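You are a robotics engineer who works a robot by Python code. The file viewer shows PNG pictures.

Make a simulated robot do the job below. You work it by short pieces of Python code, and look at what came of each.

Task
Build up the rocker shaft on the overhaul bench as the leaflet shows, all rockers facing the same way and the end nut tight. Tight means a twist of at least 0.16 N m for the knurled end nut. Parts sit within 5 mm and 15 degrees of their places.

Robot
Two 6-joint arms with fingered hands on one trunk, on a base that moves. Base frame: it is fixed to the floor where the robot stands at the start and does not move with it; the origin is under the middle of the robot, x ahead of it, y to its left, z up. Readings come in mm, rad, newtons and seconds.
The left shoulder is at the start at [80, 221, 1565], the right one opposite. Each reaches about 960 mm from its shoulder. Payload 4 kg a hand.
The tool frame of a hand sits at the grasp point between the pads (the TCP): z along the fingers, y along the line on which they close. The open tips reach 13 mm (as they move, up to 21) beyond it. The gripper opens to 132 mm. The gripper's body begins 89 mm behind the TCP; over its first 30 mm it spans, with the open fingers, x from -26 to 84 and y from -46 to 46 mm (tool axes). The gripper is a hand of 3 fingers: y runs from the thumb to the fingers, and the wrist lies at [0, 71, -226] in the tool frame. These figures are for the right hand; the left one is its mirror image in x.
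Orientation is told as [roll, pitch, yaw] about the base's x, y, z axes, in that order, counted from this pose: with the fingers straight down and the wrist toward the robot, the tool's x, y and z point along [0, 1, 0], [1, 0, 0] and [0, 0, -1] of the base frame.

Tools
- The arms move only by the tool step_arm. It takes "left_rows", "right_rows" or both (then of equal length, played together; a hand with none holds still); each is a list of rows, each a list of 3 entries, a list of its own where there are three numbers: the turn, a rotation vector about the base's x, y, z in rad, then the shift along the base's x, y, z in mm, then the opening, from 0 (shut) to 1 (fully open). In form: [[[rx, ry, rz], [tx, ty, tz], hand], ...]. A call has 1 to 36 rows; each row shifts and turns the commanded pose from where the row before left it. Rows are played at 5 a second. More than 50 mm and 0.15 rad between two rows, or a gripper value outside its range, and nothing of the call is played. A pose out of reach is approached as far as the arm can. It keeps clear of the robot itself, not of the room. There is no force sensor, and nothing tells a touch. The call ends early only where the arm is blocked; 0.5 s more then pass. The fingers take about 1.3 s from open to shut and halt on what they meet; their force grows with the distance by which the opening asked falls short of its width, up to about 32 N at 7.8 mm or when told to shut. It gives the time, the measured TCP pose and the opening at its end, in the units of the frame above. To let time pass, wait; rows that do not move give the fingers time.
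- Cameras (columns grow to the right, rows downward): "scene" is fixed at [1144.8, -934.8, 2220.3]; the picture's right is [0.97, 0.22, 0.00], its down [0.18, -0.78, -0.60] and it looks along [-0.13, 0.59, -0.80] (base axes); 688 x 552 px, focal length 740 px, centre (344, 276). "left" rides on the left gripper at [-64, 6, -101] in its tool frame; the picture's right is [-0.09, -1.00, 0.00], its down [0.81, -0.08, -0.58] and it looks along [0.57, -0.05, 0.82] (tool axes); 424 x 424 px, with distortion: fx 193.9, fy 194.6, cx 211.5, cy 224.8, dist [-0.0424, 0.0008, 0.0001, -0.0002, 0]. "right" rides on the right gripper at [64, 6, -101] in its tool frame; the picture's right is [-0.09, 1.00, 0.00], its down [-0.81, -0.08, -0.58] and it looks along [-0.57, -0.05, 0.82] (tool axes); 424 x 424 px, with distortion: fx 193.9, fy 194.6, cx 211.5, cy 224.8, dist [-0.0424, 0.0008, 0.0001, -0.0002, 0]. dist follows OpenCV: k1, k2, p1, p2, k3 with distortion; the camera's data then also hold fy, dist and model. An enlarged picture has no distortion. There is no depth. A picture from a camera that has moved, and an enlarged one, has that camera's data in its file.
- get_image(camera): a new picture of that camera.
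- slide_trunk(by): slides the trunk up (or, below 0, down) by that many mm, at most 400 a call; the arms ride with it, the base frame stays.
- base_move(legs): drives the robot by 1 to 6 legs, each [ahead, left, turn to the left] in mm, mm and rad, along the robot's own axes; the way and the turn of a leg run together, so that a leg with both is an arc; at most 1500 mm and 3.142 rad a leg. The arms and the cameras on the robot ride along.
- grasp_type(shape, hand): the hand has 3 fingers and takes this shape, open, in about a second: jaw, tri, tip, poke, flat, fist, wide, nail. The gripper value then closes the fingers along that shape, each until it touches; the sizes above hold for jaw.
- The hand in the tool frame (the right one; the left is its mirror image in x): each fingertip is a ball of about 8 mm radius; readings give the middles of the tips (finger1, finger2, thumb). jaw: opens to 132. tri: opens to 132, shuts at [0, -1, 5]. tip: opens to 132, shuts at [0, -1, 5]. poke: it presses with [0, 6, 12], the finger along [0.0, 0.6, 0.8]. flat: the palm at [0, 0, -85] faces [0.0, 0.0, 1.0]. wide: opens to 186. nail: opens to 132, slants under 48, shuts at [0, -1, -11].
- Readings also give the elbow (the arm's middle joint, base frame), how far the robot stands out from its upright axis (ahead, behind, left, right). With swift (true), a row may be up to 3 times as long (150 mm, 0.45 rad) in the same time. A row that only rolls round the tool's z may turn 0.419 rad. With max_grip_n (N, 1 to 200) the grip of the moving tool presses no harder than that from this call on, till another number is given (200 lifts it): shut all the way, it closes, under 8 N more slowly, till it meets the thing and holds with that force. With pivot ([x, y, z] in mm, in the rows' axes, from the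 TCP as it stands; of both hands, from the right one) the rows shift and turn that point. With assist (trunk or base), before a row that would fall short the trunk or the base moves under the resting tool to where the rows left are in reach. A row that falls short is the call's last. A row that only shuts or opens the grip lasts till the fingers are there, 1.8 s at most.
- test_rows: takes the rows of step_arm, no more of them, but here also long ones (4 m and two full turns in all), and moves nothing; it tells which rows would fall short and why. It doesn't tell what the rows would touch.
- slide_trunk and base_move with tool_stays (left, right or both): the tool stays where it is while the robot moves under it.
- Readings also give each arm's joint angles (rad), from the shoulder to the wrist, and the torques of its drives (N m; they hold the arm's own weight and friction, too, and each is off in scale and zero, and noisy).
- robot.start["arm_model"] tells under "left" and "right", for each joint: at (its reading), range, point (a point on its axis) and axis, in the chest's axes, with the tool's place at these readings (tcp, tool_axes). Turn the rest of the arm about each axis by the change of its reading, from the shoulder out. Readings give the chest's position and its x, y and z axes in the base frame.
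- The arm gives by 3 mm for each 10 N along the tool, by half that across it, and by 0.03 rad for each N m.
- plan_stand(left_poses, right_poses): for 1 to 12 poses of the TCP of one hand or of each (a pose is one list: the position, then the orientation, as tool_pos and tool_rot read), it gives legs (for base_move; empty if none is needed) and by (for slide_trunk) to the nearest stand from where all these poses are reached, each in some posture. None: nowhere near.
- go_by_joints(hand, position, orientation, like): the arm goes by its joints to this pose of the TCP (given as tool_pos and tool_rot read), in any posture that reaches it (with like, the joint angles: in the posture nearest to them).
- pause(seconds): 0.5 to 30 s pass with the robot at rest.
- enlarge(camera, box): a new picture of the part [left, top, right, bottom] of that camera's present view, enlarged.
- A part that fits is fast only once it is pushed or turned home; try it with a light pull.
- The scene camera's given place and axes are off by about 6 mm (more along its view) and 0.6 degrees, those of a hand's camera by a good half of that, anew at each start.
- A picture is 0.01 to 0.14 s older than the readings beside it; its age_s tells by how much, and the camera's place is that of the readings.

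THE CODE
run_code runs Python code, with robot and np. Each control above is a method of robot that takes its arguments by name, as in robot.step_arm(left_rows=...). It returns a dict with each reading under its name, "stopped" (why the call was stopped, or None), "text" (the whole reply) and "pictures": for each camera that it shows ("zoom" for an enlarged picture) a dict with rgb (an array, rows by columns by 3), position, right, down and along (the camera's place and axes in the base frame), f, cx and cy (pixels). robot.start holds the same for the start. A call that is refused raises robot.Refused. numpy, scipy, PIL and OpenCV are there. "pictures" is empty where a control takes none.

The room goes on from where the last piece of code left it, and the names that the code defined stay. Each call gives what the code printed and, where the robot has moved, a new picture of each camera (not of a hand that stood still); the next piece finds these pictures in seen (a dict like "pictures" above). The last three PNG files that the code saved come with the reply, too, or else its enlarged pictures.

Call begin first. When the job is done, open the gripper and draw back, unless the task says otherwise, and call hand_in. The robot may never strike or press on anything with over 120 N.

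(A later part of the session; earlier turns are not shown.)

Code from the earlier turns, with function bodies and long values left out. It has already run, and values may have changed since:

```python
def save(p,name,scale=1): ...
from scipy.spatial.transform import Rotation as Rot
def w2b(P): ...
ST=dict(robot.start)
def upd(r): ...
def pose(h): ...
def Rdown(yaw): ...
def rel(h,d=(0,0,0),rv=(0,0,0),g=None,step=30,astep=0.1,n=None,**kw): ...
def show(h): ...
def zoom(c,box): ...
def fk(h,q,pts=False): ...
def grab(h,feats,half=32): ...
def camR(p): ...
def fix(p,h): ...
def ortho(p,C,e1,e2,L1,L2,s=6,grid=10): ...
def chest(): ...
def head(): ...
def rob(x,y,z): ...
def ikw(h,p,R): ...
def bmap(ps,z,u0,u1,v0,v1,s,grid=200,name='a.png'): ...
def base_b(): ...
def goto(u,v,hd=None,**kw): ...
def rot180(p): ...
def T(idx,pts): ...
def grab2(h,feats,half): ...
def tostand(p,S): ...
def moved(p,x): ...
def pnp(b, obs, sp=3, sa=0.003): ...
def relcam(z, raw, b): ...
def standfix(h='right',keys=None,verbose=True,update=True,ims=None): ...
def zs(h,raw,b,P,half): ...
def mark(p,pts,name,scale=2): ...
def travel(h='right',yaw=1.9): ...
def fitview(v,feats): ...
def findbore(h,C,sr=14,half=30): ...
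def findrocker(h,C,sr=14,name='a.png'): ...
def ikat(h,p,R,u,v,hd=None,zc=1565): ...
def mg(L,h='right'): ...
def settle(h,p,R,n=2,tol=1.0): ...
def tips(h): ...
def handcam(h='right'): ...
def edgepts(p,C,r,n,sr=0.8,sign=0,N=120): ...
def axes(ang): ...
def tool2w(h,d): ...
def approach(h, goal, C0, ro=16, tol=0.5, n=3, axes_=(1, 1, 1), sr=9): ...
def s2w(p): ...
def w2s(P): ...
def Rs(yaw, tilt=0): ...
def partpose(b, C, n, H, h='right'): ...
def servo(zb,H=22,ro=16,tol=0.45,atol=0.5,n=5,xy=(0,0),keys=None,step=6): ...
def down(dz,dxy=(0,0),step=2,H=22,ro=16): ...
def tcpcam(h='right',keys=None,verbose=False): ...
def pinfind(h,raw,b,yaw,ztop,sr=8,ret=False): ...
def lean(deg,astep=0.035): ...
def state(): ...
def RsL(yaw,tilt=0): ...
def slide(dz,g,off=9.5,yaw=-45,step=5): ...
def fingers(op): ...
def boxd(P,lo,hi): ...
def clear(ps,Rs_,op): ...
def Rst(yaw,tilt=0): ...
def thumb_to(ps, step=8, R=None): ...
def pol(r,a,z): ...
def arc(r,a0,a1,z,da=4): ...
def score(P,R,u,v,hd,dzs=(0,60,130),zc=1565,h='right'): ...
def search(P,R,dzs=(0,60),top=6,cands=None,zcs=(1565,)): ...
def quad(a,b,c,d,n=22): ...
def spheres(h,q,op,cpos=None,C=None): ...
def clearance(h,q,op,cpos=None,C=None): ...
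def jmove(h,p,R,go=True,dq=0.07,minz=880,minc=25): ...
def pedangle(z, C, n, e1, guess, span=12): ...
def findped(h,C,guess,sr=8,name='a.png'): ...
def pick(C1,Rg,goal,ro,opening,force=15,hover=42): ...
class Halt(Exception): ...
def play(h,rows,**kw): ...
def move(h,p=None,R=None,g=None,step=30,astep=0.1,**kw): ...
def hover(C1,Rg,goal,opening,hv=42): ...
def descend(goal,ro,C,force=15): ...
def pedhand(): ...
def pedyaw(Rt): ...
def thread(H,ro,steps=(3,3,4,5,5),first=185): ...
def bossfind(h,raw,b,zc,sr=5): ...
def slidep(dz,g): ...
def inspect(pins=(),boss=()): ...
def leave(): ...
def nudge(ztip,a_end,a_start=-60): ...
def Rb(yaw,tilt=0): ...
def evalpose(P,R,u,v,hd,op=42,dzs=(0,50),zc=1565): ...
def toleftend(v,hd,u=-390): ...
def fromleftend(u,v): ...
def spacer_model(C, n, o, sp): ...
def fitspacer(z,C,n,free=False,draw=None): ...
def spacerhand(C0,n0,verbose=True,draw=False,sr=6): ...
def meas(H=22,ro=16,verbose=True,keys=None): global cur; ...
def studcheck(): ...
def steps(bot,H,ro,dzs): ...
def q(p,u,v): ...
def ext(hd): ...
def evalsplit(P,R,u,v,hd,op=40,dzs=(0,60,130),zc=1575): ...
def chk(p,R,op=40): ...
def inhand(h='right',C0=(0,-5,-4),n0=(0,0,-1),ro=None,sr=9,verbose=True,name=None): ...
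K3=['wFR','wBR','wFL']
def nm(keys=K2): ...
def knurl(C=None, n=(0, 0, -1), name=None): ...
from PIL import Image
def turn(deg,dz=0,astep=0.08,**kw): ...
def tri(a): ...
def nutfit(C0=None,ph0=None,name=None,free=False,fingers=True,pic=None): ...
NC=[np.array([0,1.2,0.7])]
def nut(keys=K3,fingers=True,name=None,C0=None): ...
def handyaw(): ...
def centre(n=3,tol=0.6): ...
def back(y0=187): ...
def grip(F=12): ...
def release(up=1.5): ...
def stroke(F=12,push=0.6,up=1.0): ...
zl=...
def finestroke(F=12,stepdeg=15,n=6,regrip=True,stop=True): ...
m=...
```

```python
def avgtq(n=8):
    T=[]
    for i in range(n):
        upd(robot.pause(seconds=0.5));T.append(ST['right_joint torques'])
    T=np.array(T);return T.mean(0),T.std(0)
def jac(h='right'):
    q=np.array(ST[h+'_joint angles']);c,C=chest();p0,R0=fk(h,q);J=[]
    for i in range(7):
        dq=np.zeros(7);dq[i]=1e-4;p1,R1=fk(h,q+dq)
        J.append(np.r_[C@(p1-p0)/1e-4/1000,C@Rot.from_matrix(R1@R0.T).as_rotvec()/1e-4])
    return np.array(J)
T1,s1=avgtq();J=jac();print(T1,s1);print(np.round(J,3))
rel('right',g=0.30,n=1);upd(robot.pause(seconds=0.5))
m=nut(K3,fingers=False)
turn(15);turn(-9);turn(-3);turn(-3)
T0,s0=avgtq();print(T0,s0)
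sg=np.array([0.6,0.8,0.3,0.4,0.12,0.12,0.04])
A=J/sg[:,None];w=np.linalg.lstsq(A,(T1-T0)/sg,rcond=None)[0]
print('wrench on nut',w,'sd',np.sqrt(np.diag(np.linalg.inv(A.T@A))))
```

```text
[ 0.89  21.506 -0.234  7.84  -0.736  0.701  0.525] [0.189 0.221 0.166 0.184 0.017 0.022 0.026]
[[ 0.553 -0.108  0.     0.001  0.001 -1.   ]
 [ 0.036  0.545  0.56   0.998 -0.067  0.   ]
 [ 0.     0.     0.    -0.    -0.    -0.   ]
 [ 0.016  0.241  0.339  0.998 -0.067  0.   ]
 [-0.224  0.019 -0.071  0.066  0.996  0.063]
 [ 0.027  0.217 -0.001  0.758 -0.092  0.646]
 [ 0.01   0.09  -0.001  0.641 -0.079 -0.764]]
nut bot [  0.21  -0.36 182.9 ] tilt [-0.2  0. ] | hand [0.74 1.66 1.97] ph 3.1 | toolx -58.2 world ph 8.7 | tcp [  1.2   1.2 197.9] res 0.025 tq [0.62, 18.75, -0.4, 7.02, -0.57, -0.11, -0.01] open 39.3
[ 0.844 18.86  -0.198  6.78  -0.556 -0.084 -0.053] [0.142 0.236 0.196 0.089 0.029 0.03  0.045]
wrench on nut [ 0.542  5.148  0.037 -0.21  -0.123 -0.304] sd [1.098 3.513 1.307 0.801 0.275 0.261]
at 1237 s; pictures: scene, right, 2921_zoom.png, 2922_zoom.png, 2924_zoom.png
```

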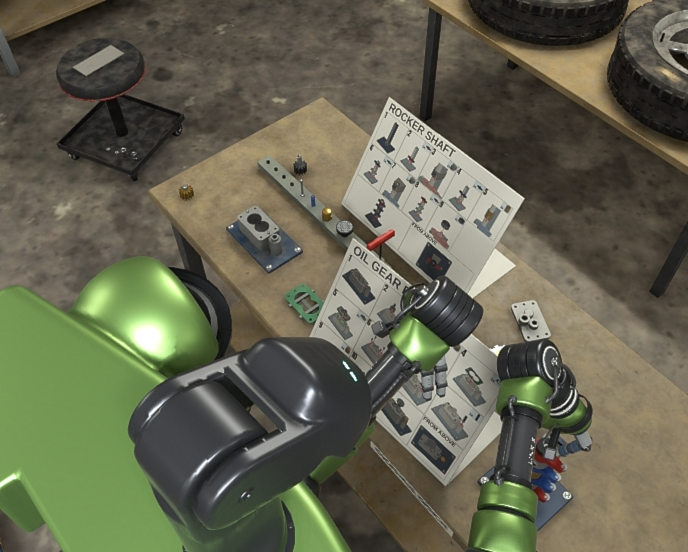

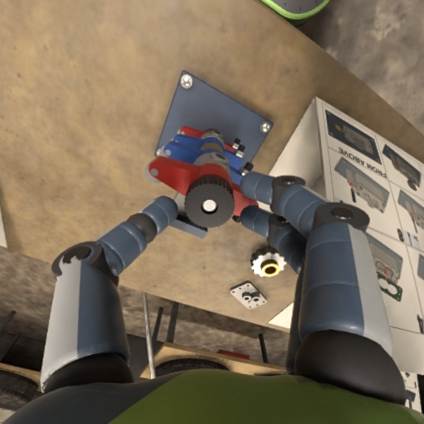

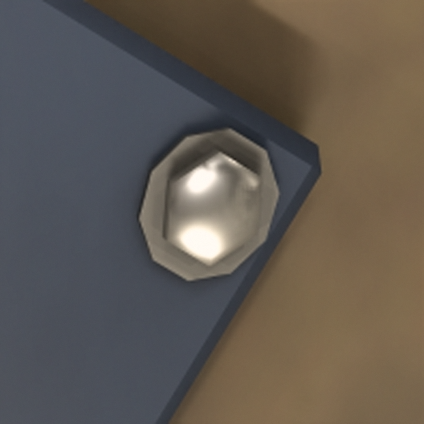

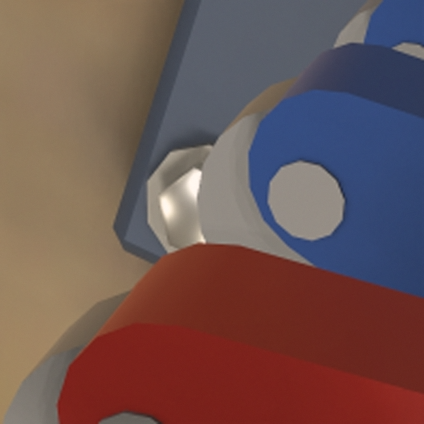

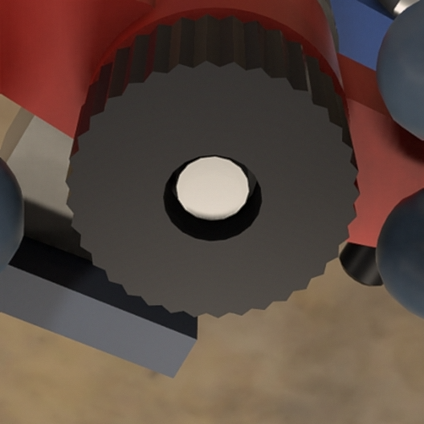

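```python
back(160);TGT=np.array([0.0,1.4,1.2]);x=centre();m=nut(K3,fingers=False)
grip(20);m=nut(K3)
for i in range(8):
    turn(-3.5,0);upd(robot.pause(seconds=0.5));m=nut(K3)
```

```text
nut bot [  0.33   0.09 182.83] tilt [-0.1  0.1] | hand [0.08 0.97 1.34] ph 1.3 | toolx -20.0 world ph 8.7 | tcp [  0.5   1.  197.2] res 0.025 tq [1.03, 16.61, -0.31, 6.85, -0.5, 0.17, 0.03] open 39.3
nut bot [  0.39  -0.08 182.79] tilt [ 0. -0.] | hand [-0.05  1.22  0.56] ph 1.3 | toolx -20.0 world ph 8.7 | tcp [  0.8   1.1 196.3] res 0.026 tq [0.49, 18.08, -0.4, 8.22, -0.57, 0.19, -0.05] open 25.2
nut bot [  0.46   0.13 182.69] tilt [ 0.1 -0. ] | hand [-0.25  1.22  0.45] ph 8.3 | toolx -23.1 world ph 8.7 | tcp [  1.2   1.1 196.1] res 0.026 tq [1.8, 15.96, -0.51, 7.18, -0.81, -0.2, -0.1] open 25.1
nut bot [  0.28  -0.33 182.69] tilt [-0.  -0.1] | hand [-0.01  1.17  0.45] ph 6.7 | toolx -26.5 world ph 6.8 | tcp [  0.8   0.7 196.1] res 0.025 tq [0.26, 16.71, -0.22, 7.49, -0.26, -0.03, 0.17] open 25.1
nut bot [  0.37  -0.08 182.79] tilt [-0.1  0.1] | hand [-0.17  1.11  0.34] ph 5.9 | toolx -29.9 world ph 4.2 | tcp [  1.1   0.8 196.1] res 0.025 tq [0.23, 16.51, -0.54, 7.21, -0.26, -0.45, 0.1] open 25.1
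nut bot [  0.36  -0.05 182.69] tilt [0. 0.] | hand [-1.15  1.17  0.5 ] ph 2.4 | toolx -33.5 world ph 4.2 | tcp [  2.    0.3 196.2] res 0.026 tq [-0.61, 17.84, -0.18, 7.55, -0.33, 0.25, 0.26] open 24.7
nut bot [  0.29  -0.11 182.83] tilt [-0.   0.2] | hand [-1.38  1.13  0.41] ph 8.9 | toolx -36.8 world ph 4.2 | tcp [  2.1   0.  196.3] res 0.025 tq [0.45, 20.39, -0.21, 7.87, -0.48, 0.8, 0.55] open 24.7
nut bot [  0.24  -0.16 182.85] tilt [-0.1  0.2] | hand [-1.66  1.19  0.23] ph 6.4 | toolx -40.5 world ph 3.1 | tcp [  2.2  -0.3 196.1] res 0.027 tq [0.59, 20.38, -0.47, 7.85, -0.55, 0.76, 0.6] open 24.9
nut bot [  0.13   0.17 182.83] tilt [-0.2  0.1] | hand [-1.67  1.21  0.29] ph 6.4 | toolx -43.8 world ph 9.9 | tcp [  2.1  -0.1 196.1] res 0.026 tq [0.79, 20.44, -0.02, 7.9, -0.73, 0.8, 0.57] open 24.9
nut bot [  0.44   0.07 182.79] tilt [-0.1  0.1] | hand [-2.06  1.27  0.26] ph 4.6 | toolx -47.5 world ph 8.0 | tcp [  2.7  -0.6 196.1] res 0.025 tq [0.95, 21.16, -0.3, 7.72, -0.64, 0.93, 0.65] open 24.9
at 1253 s; pictures: scene, right, 3024_zoom.png, 3025_zoom.png, 3027_zoom.png
```

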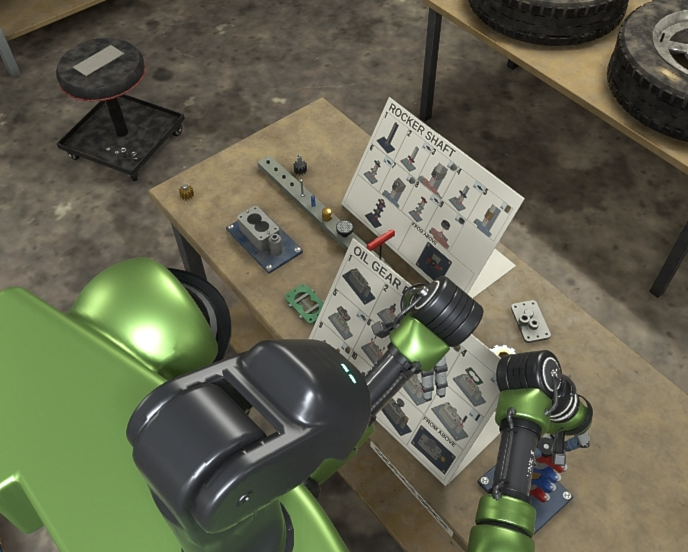

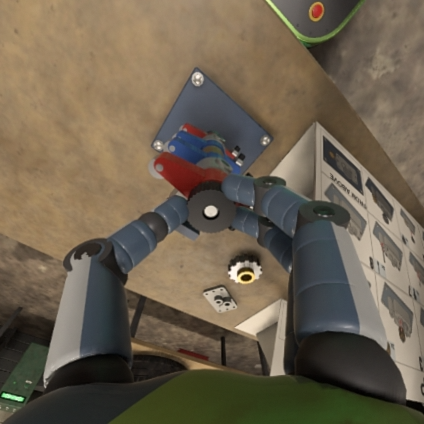

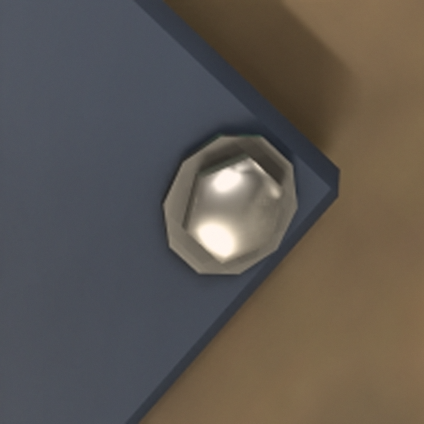

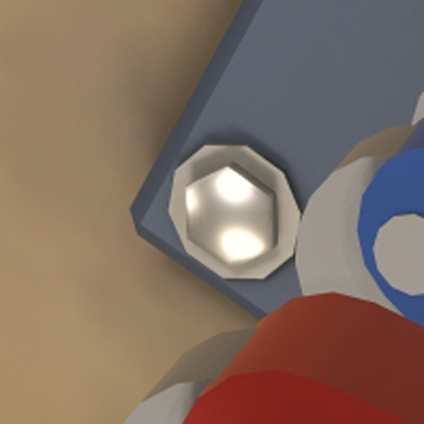

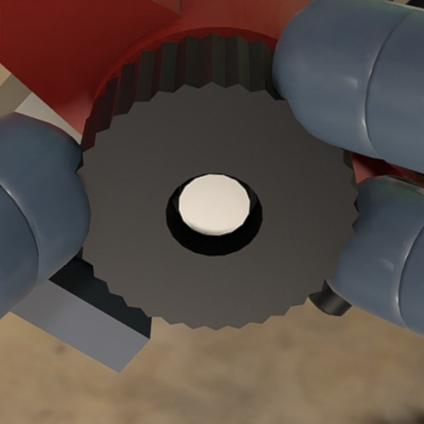

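```python
T1,s1=avgtq(6)
rel('right',g=0.30,n=1);upd(robot.pause(seconds=0.5))
m=nut(K3,fingers=False)
turn(15);turn(-8);turn(-3.5);turn(-3.5)
T0,s0=avgtq(6);J=jac()
def twist(T1,T0,J):
    sg=np.array([0.6,0.8,0.3,0.4,0.12,0.12,0.04])
    A=np.vstack([J/sg[:,None],np.eye(6)[3:5]/0.05]);w=np.linalg.lstsq(A,np.r_[(T1-T0)/sg,0,0],rcond=None)[0]
    print('wrench',np.round(w,2),'sd',np.round(np.sqrt(np.diag(np.linalg.inv(A.T@A))),2))
twist(T1,T0,J)
back(160);x=centre();m=nut(K3,fingers=False)
grip(14);m=nut(K3)
for i in range(6):
    turn(-3.5,0);upd(robot.pause(seconds=0.5));m=nut(K3)
T1,s1=avgtq(6)
```

```text
nut bot [  0.52   0.98 183.9 ] tilt [-0.8 -3.8] | hand [-0.4   1.37 -0.51] ph 2.3 | toolx -48.0 world ph 9.8 | tcp [  1.6   0.7 196.4] res 0.082 tq [1.02, 18.14, -0.16, 6.89, -0.59, -0.02, -0.01] open 40.6
wrench [ 0.61  4.96  0.56 -0.   -0.   -0.33] sd [0.57 0.48 0.95 0.05 0.05 0.06]
nut bot [  0.08  -0.09 182.74] tilt [-0.1  0. ] | hand [0.5  1.19 1.62] ph 1.8 | toolx -20.2 world ph 8.0 | tcp [ -0.    1.2 197.4] res 0.026 tq [0.45, 17.03, -0.43, 7.12, -0.44, 0.21, -0.02] open 40.6
nut bot [  0.01  -0.05 182.63] tilt [-0. -0.] | hand [0.41 1.43 1.46] ph 1.8 | toolx -20.1 world ph 8.1 | tcp [  0.1   1.4 197.1] res 0.026 tq [1.0, 18.23, -0.51, 7.71, -0.59, 0.3, 0.06] open 26.7
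nut bot [  0.27  -0.08 182.64] tilt [-0. -0.] | hand [0.38 1.08 1.6 ] ph 8.5 | toolx -23.4 world ph 8.0 | tcp [  0.3   1.1 197.2] res 0.024 tq [0.5, 17.53, -0.23, 8.09, -0.49, -0.15, -0.05] open 26.4
nut bot [  0.39   0.12 182.67] tilt [0.  0.2] | hand [0.43 1.19 1.41] ph 5.1 | toolx -26.9 world ph 8.0 | tcp [  0.5   1.4 197.1] res 0.024 tq [-0.72, 18.02, 0.07, 7.88, -0.07, 0.19, 0.21] open 26.6
nut bot [  0.03   0.13 182.63] tilt [-0.   0.1] | hand [0.76 1.11 1.44] ph 1.5 | toolx -30.4 world ph 8.0 | tcp [ -0.1   1.5 197.1] res 0.025 tq [-0.24, 17.59, -0.32, 7.37, -0.12, -0.02, 0.17] open 26.6
nut bot [  0.33  -0.01 182.68] tilt [-0.  0.] | hand [0.2  1.05 1.35] ph 8.1 | toolx -33.9 world ph 8.0 | tcp [  0.7   1.  197. ] res 0.025 tq [-0.31, 16.65, -0.19, 6.77, -0.2, -0.24, 0.06] open 26.5
nut bot [  0.32  -0.02 182.66] tilt [ 0. -0.] | hand [-0.15  1.47  1.64] ph 4.7 | toolx -37.3 world ph 8.0 | tcp [  1.3   1.1 197.3] res 0.025 tq [0.49, 20.19, 0.07, 8.28, -0.67, 0.46, 0.32] open 27.0
nut bot [  0.33  -0.25 182.95] tilt [-0.3  0.2] | hand [-0.75  1.79  1.19] ph 1.2 | toolx -40.8 world ph 8.0 | tcp [  2.    0.7 197.2] res 0.026 tq [0.85, 20.21, 0.07, 8.05, -0.56, 0.67, 0.39] open 27.0
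at 1280 s; pictures: scene, right, 3119_zoom.png, 3120_zoom.png, 3122_zoom.png
```

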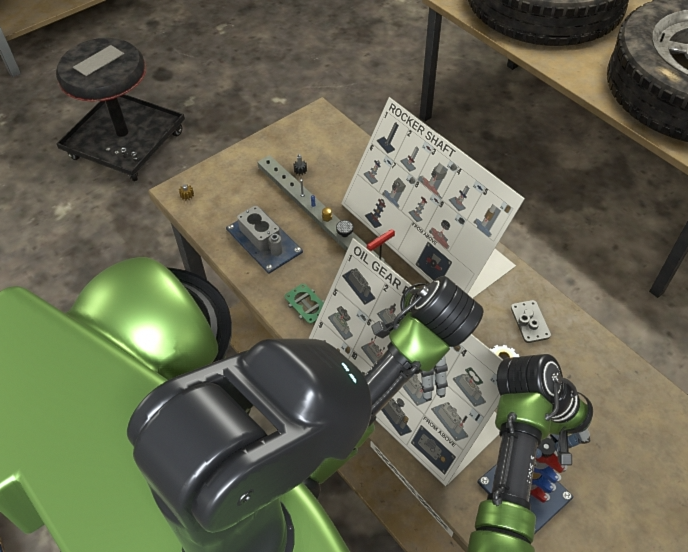

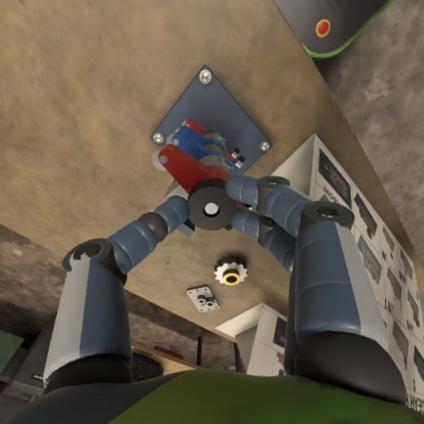

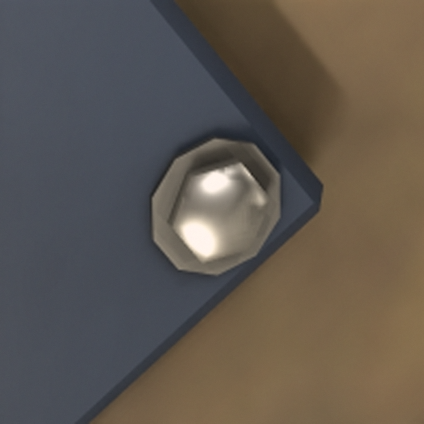

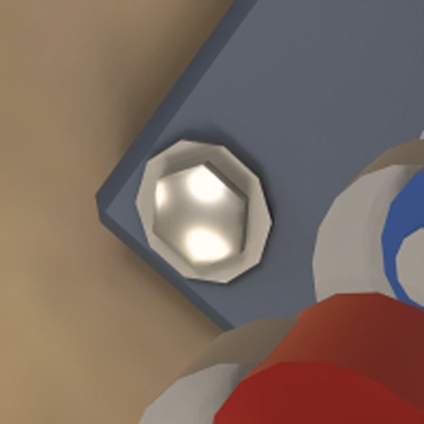

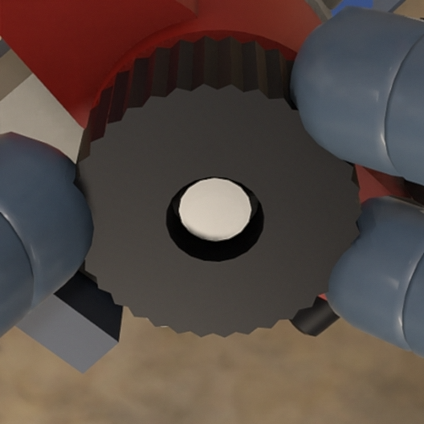

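```python
rel('right',g=0.30,n=1);upd(robot.pause(seconds=0.5));NC[0]=np.array([0,1.4,1.4])
back(160);TGT=np.array([0.2,1.4,1.0]);x=centre();m=nut(K3,fingers=False)
grip(25);m=nut(K3)
for i in range(7):
    turn(-3.5,0);upd(robot.pause(seconds=0.5));m=nut(K3)
    t=ST['right_joint torques'];print('      Mz ~ %.2f'%(((t[6]+0.03)-0.415*(t[5]-0.05))/1.03))
    if abs(m['x'][0])>2: break
T1,s1=avgtq(6)
```

```text
nut bot [  0.27  -0.04 182.82] tilt [-0.3  0.1] | hand [0.09 1.24 0.77] ph 1.7 | toolx -20.2 world ph 8.1 | tcp [  0.5   1.2 196.6] res 0.026 tq [0.12, 17.04, -0.17, 7.76, -0.54, 0.06, 0.02] open 39.3
nut bot [  0.19   0.05 182.62] tilt [-0.  0.] | hand [0.14 1.87 0.28] ph 1.7 | toolx -20.2 world ph 8.1 | tcp [  0.7   1.9 195.9] res 0.025 tq [-0.42, 16.53, -0.1, 7.42, -0.25, -0.15, -0.02] open 25.2
nut bot [  0.45  -0.12 182.79] tilt [-0.   0.1] | hand [0.25 1.94 0.24] ph 8.8 | toolx -23.1 world ph 8.1 | tcp [  1.    1.8 196. ] res 0.026 tq [-0.59, 18.27, -0.27, 8.41, -0.22, 0.16, 0.2] open 25.2
      Mz ~ 0.18
nut bot [  0.2    0.08 182.64] tilt [0.  0.1] | hand [-0.31  1.87  0.51] ph 5.3 | toolx -26.7 world ph 8.0 | tcp [  1.3   1.6 196.2] res 0.025 tq [-0.59, 19.2, 0.01, 8.48, -0.22, 0.31, 0.38] open 25.3
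      Mz ~ 0.29
nut bot [  0.22   0.18 182.61] tilt [-0.1  0.1] | hand [-0.77  1.78  0.47] ph 1.9 | toolx -30.1 world ph 8.0 | tcp [  1.8   1.4 196.1] res 0.026 tq [-0.79, 20.64, -0.49, 8.18, -0.01, 0.68, 0.62] open 25.3
      Mz ~ 0.38
nut bot [  0.32   0.35 182.77] tilt [-0.1  0.2] | hand [-1.08  1.84  0.35] ph 8.6 | toolx -33.4 world ph 8.0 | tcp [  2.2   1.3 196.1] res 0.025 tq [-1.24, 20.77, -0.11, 8.6, 0.01, 0.64, 0.67] open 25.3
      Mz ~ 0.44
nut bot [  0.77  -0.6  183.84] tilt [3.7 3.8] | hand [-1.36  0.92 -0.59] ph 0.8 | toolx -37.4 world ph 1.8 | tcp [  3.2   0.2 196.2] res 0.065 tq [-0.85, 22.26, 0.0, 8.88, -0.01, 1.11, 0.79] open 25.1
      Mz ~ 0.37
nut bot [  0.6   -0.29 182.87] tilt [-0.1  0. ] | hand [-2.66  1.62  0.1 ] ph 1.2 | toolx -40.8 world ph 8.0 | tcp [  3.6  -0.8 196. ] res 0.025 tq [-1.23, 21.87, -0.52, 8.6, 0.08, 1.3, 0.91] open 25.1
      Mz ~ 0.41
at 1298 s; pictures: scene, 3198_zoom.png, 3199_zoom.png, 3201_zoom.png
```

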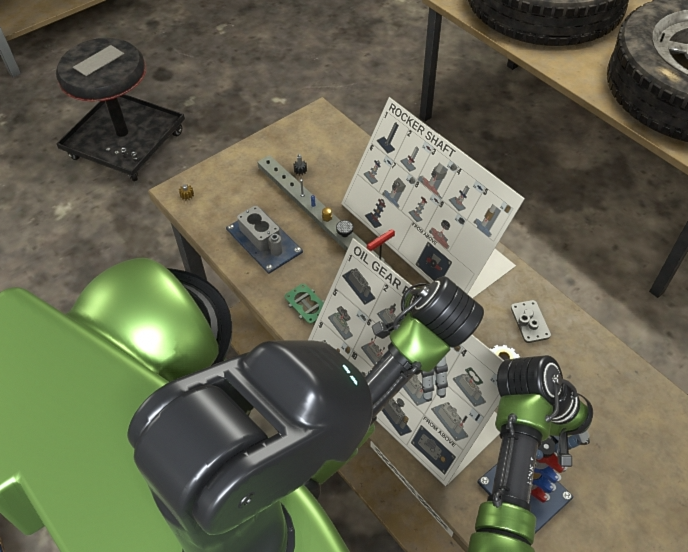

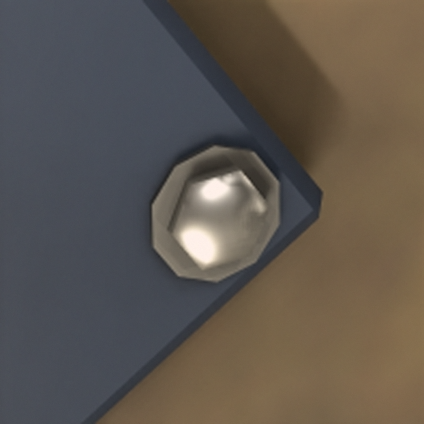

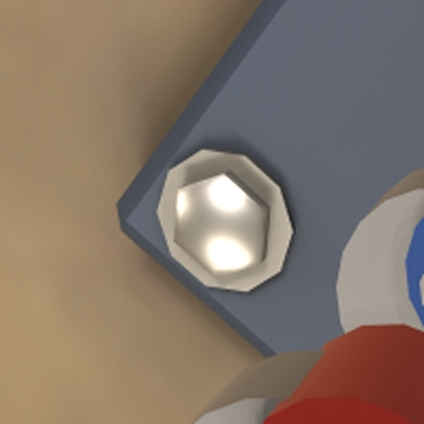

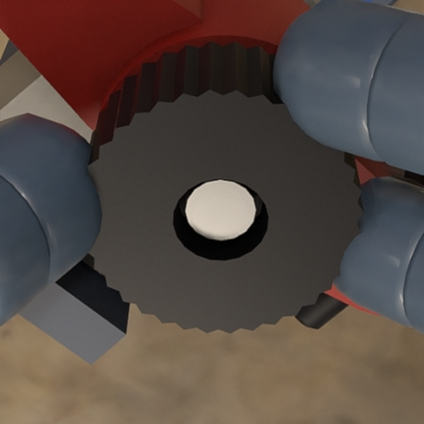

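```python
rel('right',g=0.30,n=1);upd(robot.pause(seconds=0.5));NC[0]=np.array([0,1.4,0.8])
m=nut(K3,fingers=False)
turn(10);turn(-3);turn(-3.5);turn(-3.5);T0,s0=avgtq(6);twist(T1,T0,jac())
x=centre();grip(10);m=nut(K3)
rel('right',[0,0,2.5],n=2);upd(robot.pause(seconds=0.5));m=nut(K3)
rel('right',g=0.35,n=1);upd(robot.pause(seconds=0.5))
rel('right',[0,0,45],step=12);show('right')
```

```text
nut bot [  0.49  -0.24 182.78] tilt [-0.1  0.1] | hand [0.45 1.54 0.63] ph 0.6 | toolx -41.3 world ph 8.1 | tcp [  1.1   1.2 196.4] res 0.026 tq [0.64, 18.22, -0.16, 6.96, -0.6, 0.0, 0.0] open 40.8
wrench [-2.2   7.26  0.72 -0.   -0.   -0.38] sd [0.58 0.5  0.97 0.05 0.05 0.06]
nut bot [  0.31  -0.32 182.79] tilt [-0.1 -0. ] | hand [0.33 1.35 0.09] ph 0.9 | toolx -41.0 world ph 8.1 | tcp [  0.9   0.9 195.9] res 0.026 tq [0.57, 18.28, -0.63, 6.97, -0.56, 0.0, -0.07] open 27.2
nut bot [  0.35  -0.24 182.95] tilt [-0.2  0.2] | hand [0.54 1.03 1.3 ] ph 0.9 | toolx -41.0 world ph 8.1 | tcp [  0.6   0.9 197.2] res 0.027 tq [0.09, 21.42, -0.21, 9.16, -0.64, 0.21, 0.0] open 26.0
right w [1353.2 -351.4 1077.4] b [1152.973  188.579 1077.4  ] rpy [0.006, 0.003, -2.961] open 45.6 q [-0.588, 0.464, 0.0, 1.346, -0.677, -1.599, -1.915] chest [1021.3, -832.3, 1578.0]
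at 1315 s; pictures: scene, right, 3249_zoom.png, 3250_zoom.png, 3252_zoom.png
```

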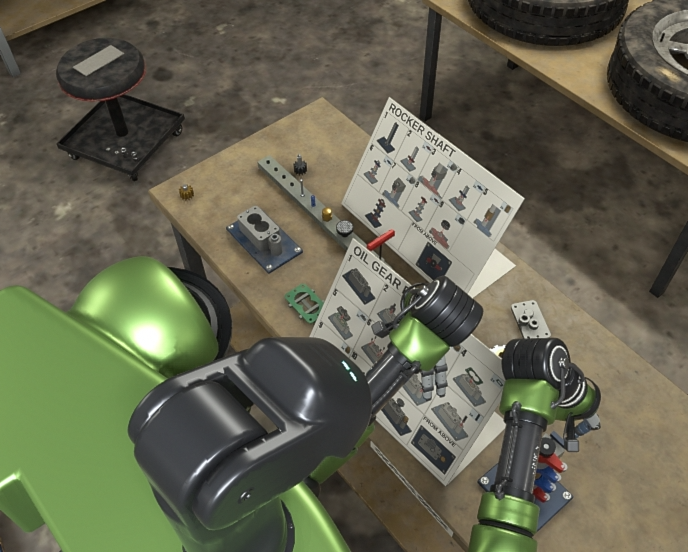

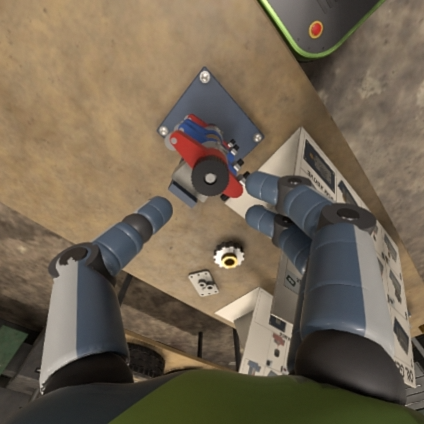

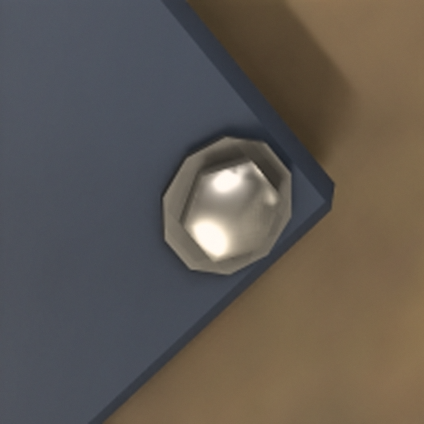

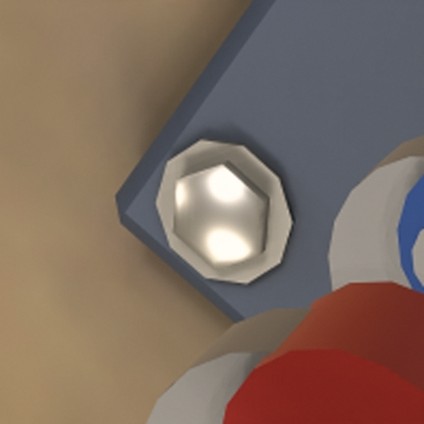

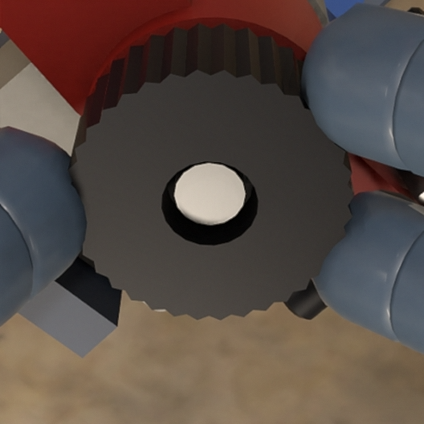

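```python
move('right',s2w([45,-70,245]),Rs(110,10),g=0.8);upd(robot.pause(seconds=0.5))
raw,b=standfix(keys=K3)
for zt in (34,80.5,135,180.5): pinfind('right',raw,b,0,zt)
for zc in (46,147): bossfind('right',raw,b,zc)
z=zs('right',raw,b,[0,0,115],115);save(rot180(z) if False else z,'stack.png',2)
```

```text
pnp ['wFR', 'wFL', 'wBR'] [ 0.362 -0.044 -0.397] [ 0.728  0.283 -3.128] res 0.012
pin: yaw 2.9 top z 34.3 | at given z: yaw 3.1 r 39.9 | size 2.45 fit 0.99
pin: yaw 6.7 top z 79.5 | at given z: yaw 5.9 r 40.1 | size 2.45 fit 0.97
pin: yaw -0.3 top z 135.1 | at given z: yaw -0.2 r 39.9 | size 2.44 fit 1.00
pin: yaw -1.0 top z 182.5 | at given z: yaw 1.6 r 39.7 | size 2.41 fit 1.00
boss [  1.546 -19.8    47.558] 4.52 0.75
boss [  0.829 -19.8   147.396] 4.33 1.0
at 1317 s; pictures: scene, right, stack.png
```

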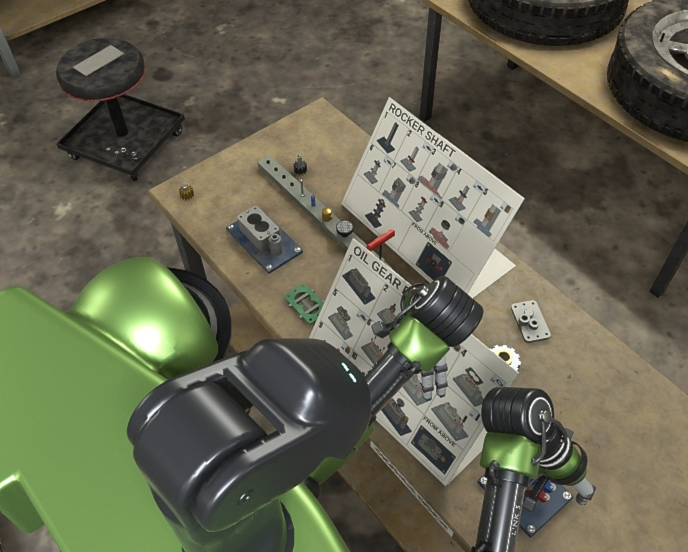

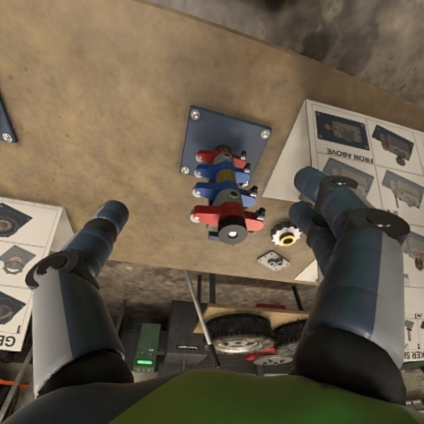

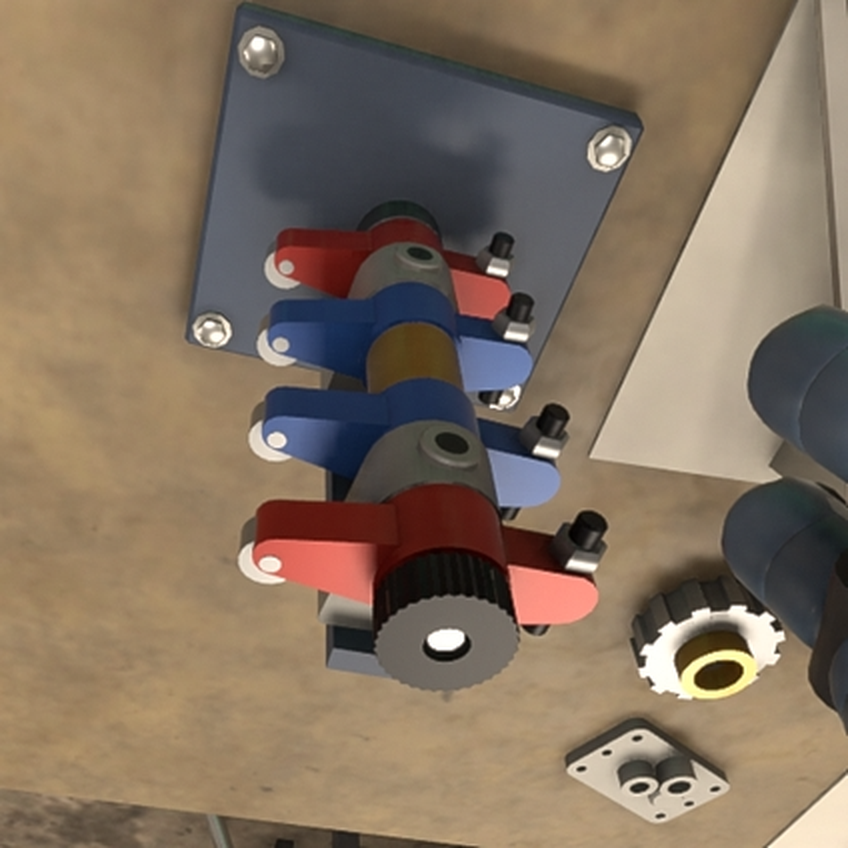

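```python
rel('right',[0,0,1145-pose('right')[0][2]],g=1.0)
jmove('right',rob(480,-260,1145),Rdown(head()+1.9))
show('right');show('left')
print(w2b(np.zeros(3)), ST['stands out'])
a=np.asarray(robot.start['pictures']['scene']['rgb']).astype(np.uint8)
Image.fromarray(a).save('start.png')
```

```text
jmove rows 8 clear leaflet 149 stand 128 lowest 1129 q1 [-0.07  0.1   0.    2.07 -0.71 -1.88 -2.15]
right w [1518.8 -614.5 1142.5] b [1449.766   96.065 1142.5  ] rpy [0.003, 0.002, 2.805] open 131.9 q [-0.077, 0.093, 0.0, 2.077, -0.717, -1.88, -2.143] chest [1021.6, -833.7, 1577.9]
left w [1115.5 -291.  1157.4] b [ 932.998   80.133 1157.4  ] rpy [0.003, 0.001, -1.085] open 131.8 q [-0.075, 0.113, 0.0, 2.096, -0.677, -1.85, -2.236] chest [1021.6, -833.7, 1577.9]
[-104.224 -423.048    0.   ] [533.0, 290.0, 339.0, 345.0]
at 1322 s; pictures: scene, right, start.png
```

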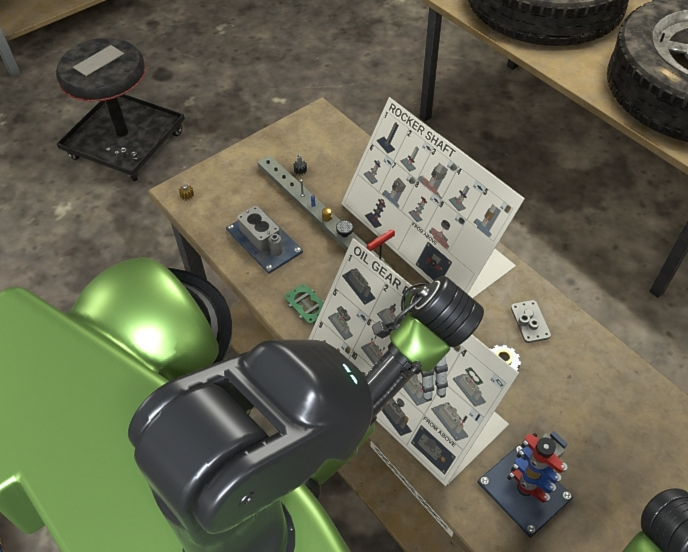

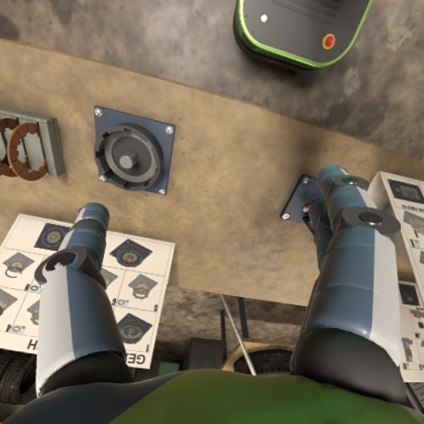

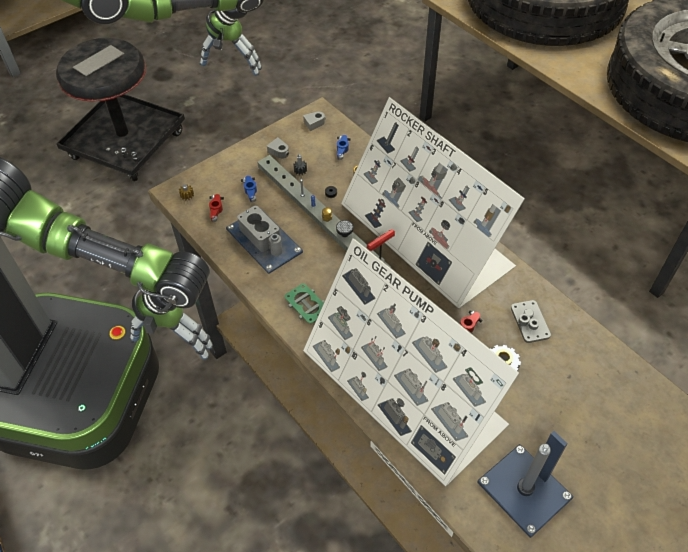

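```python
upd(robot.pause(seconds=2))
z1=zoom('scene',[465,420,615,540]);save(z1,'final.png',1.2)
z2=zoom('scene',[345,95,525,240]);save(z2,'leaflet.png',1.5)
```

```text
at 1324 s; pictures: scene, final.png, leaflet.png
```

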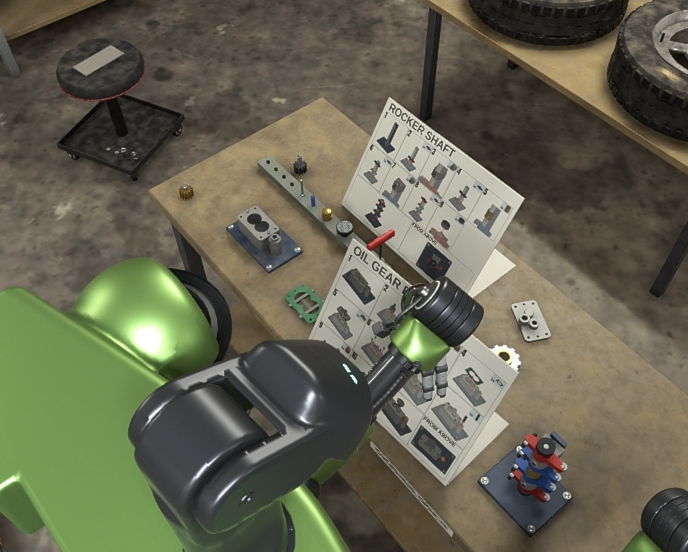

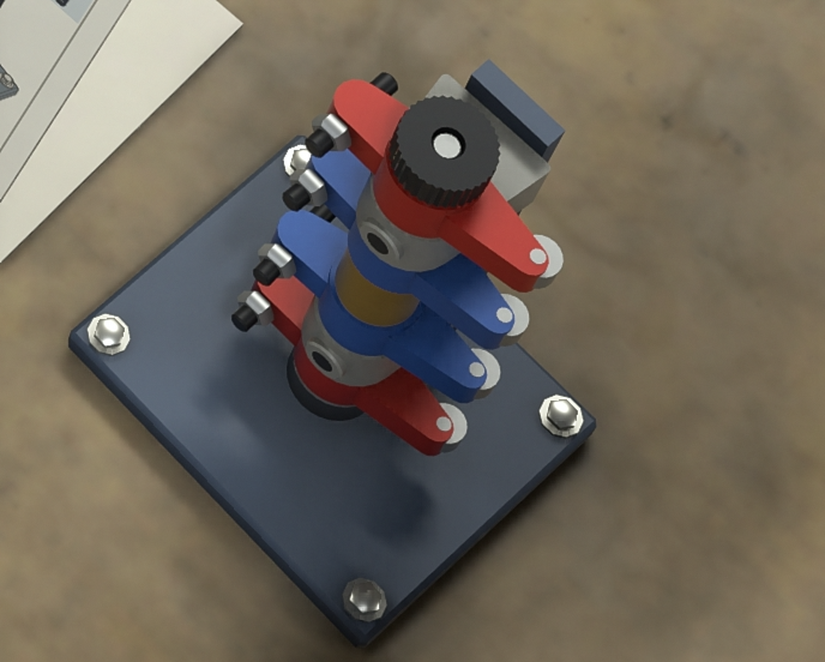

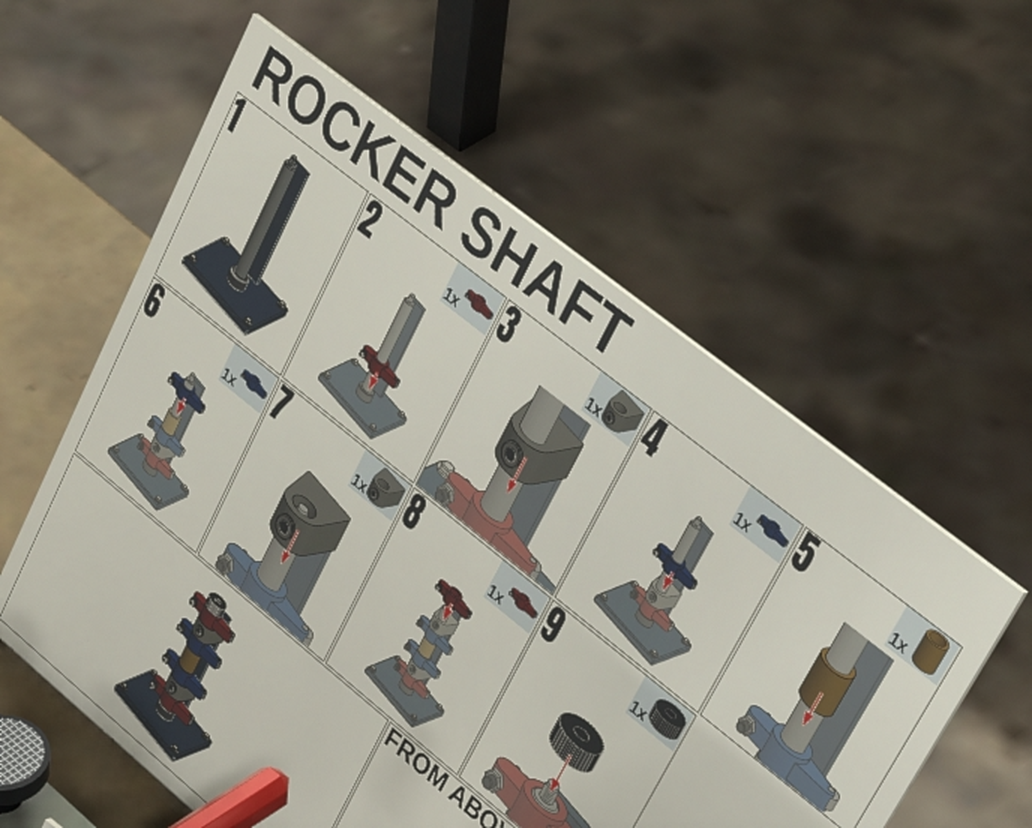

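Request:
hand_in()

```text
Handed in.
```

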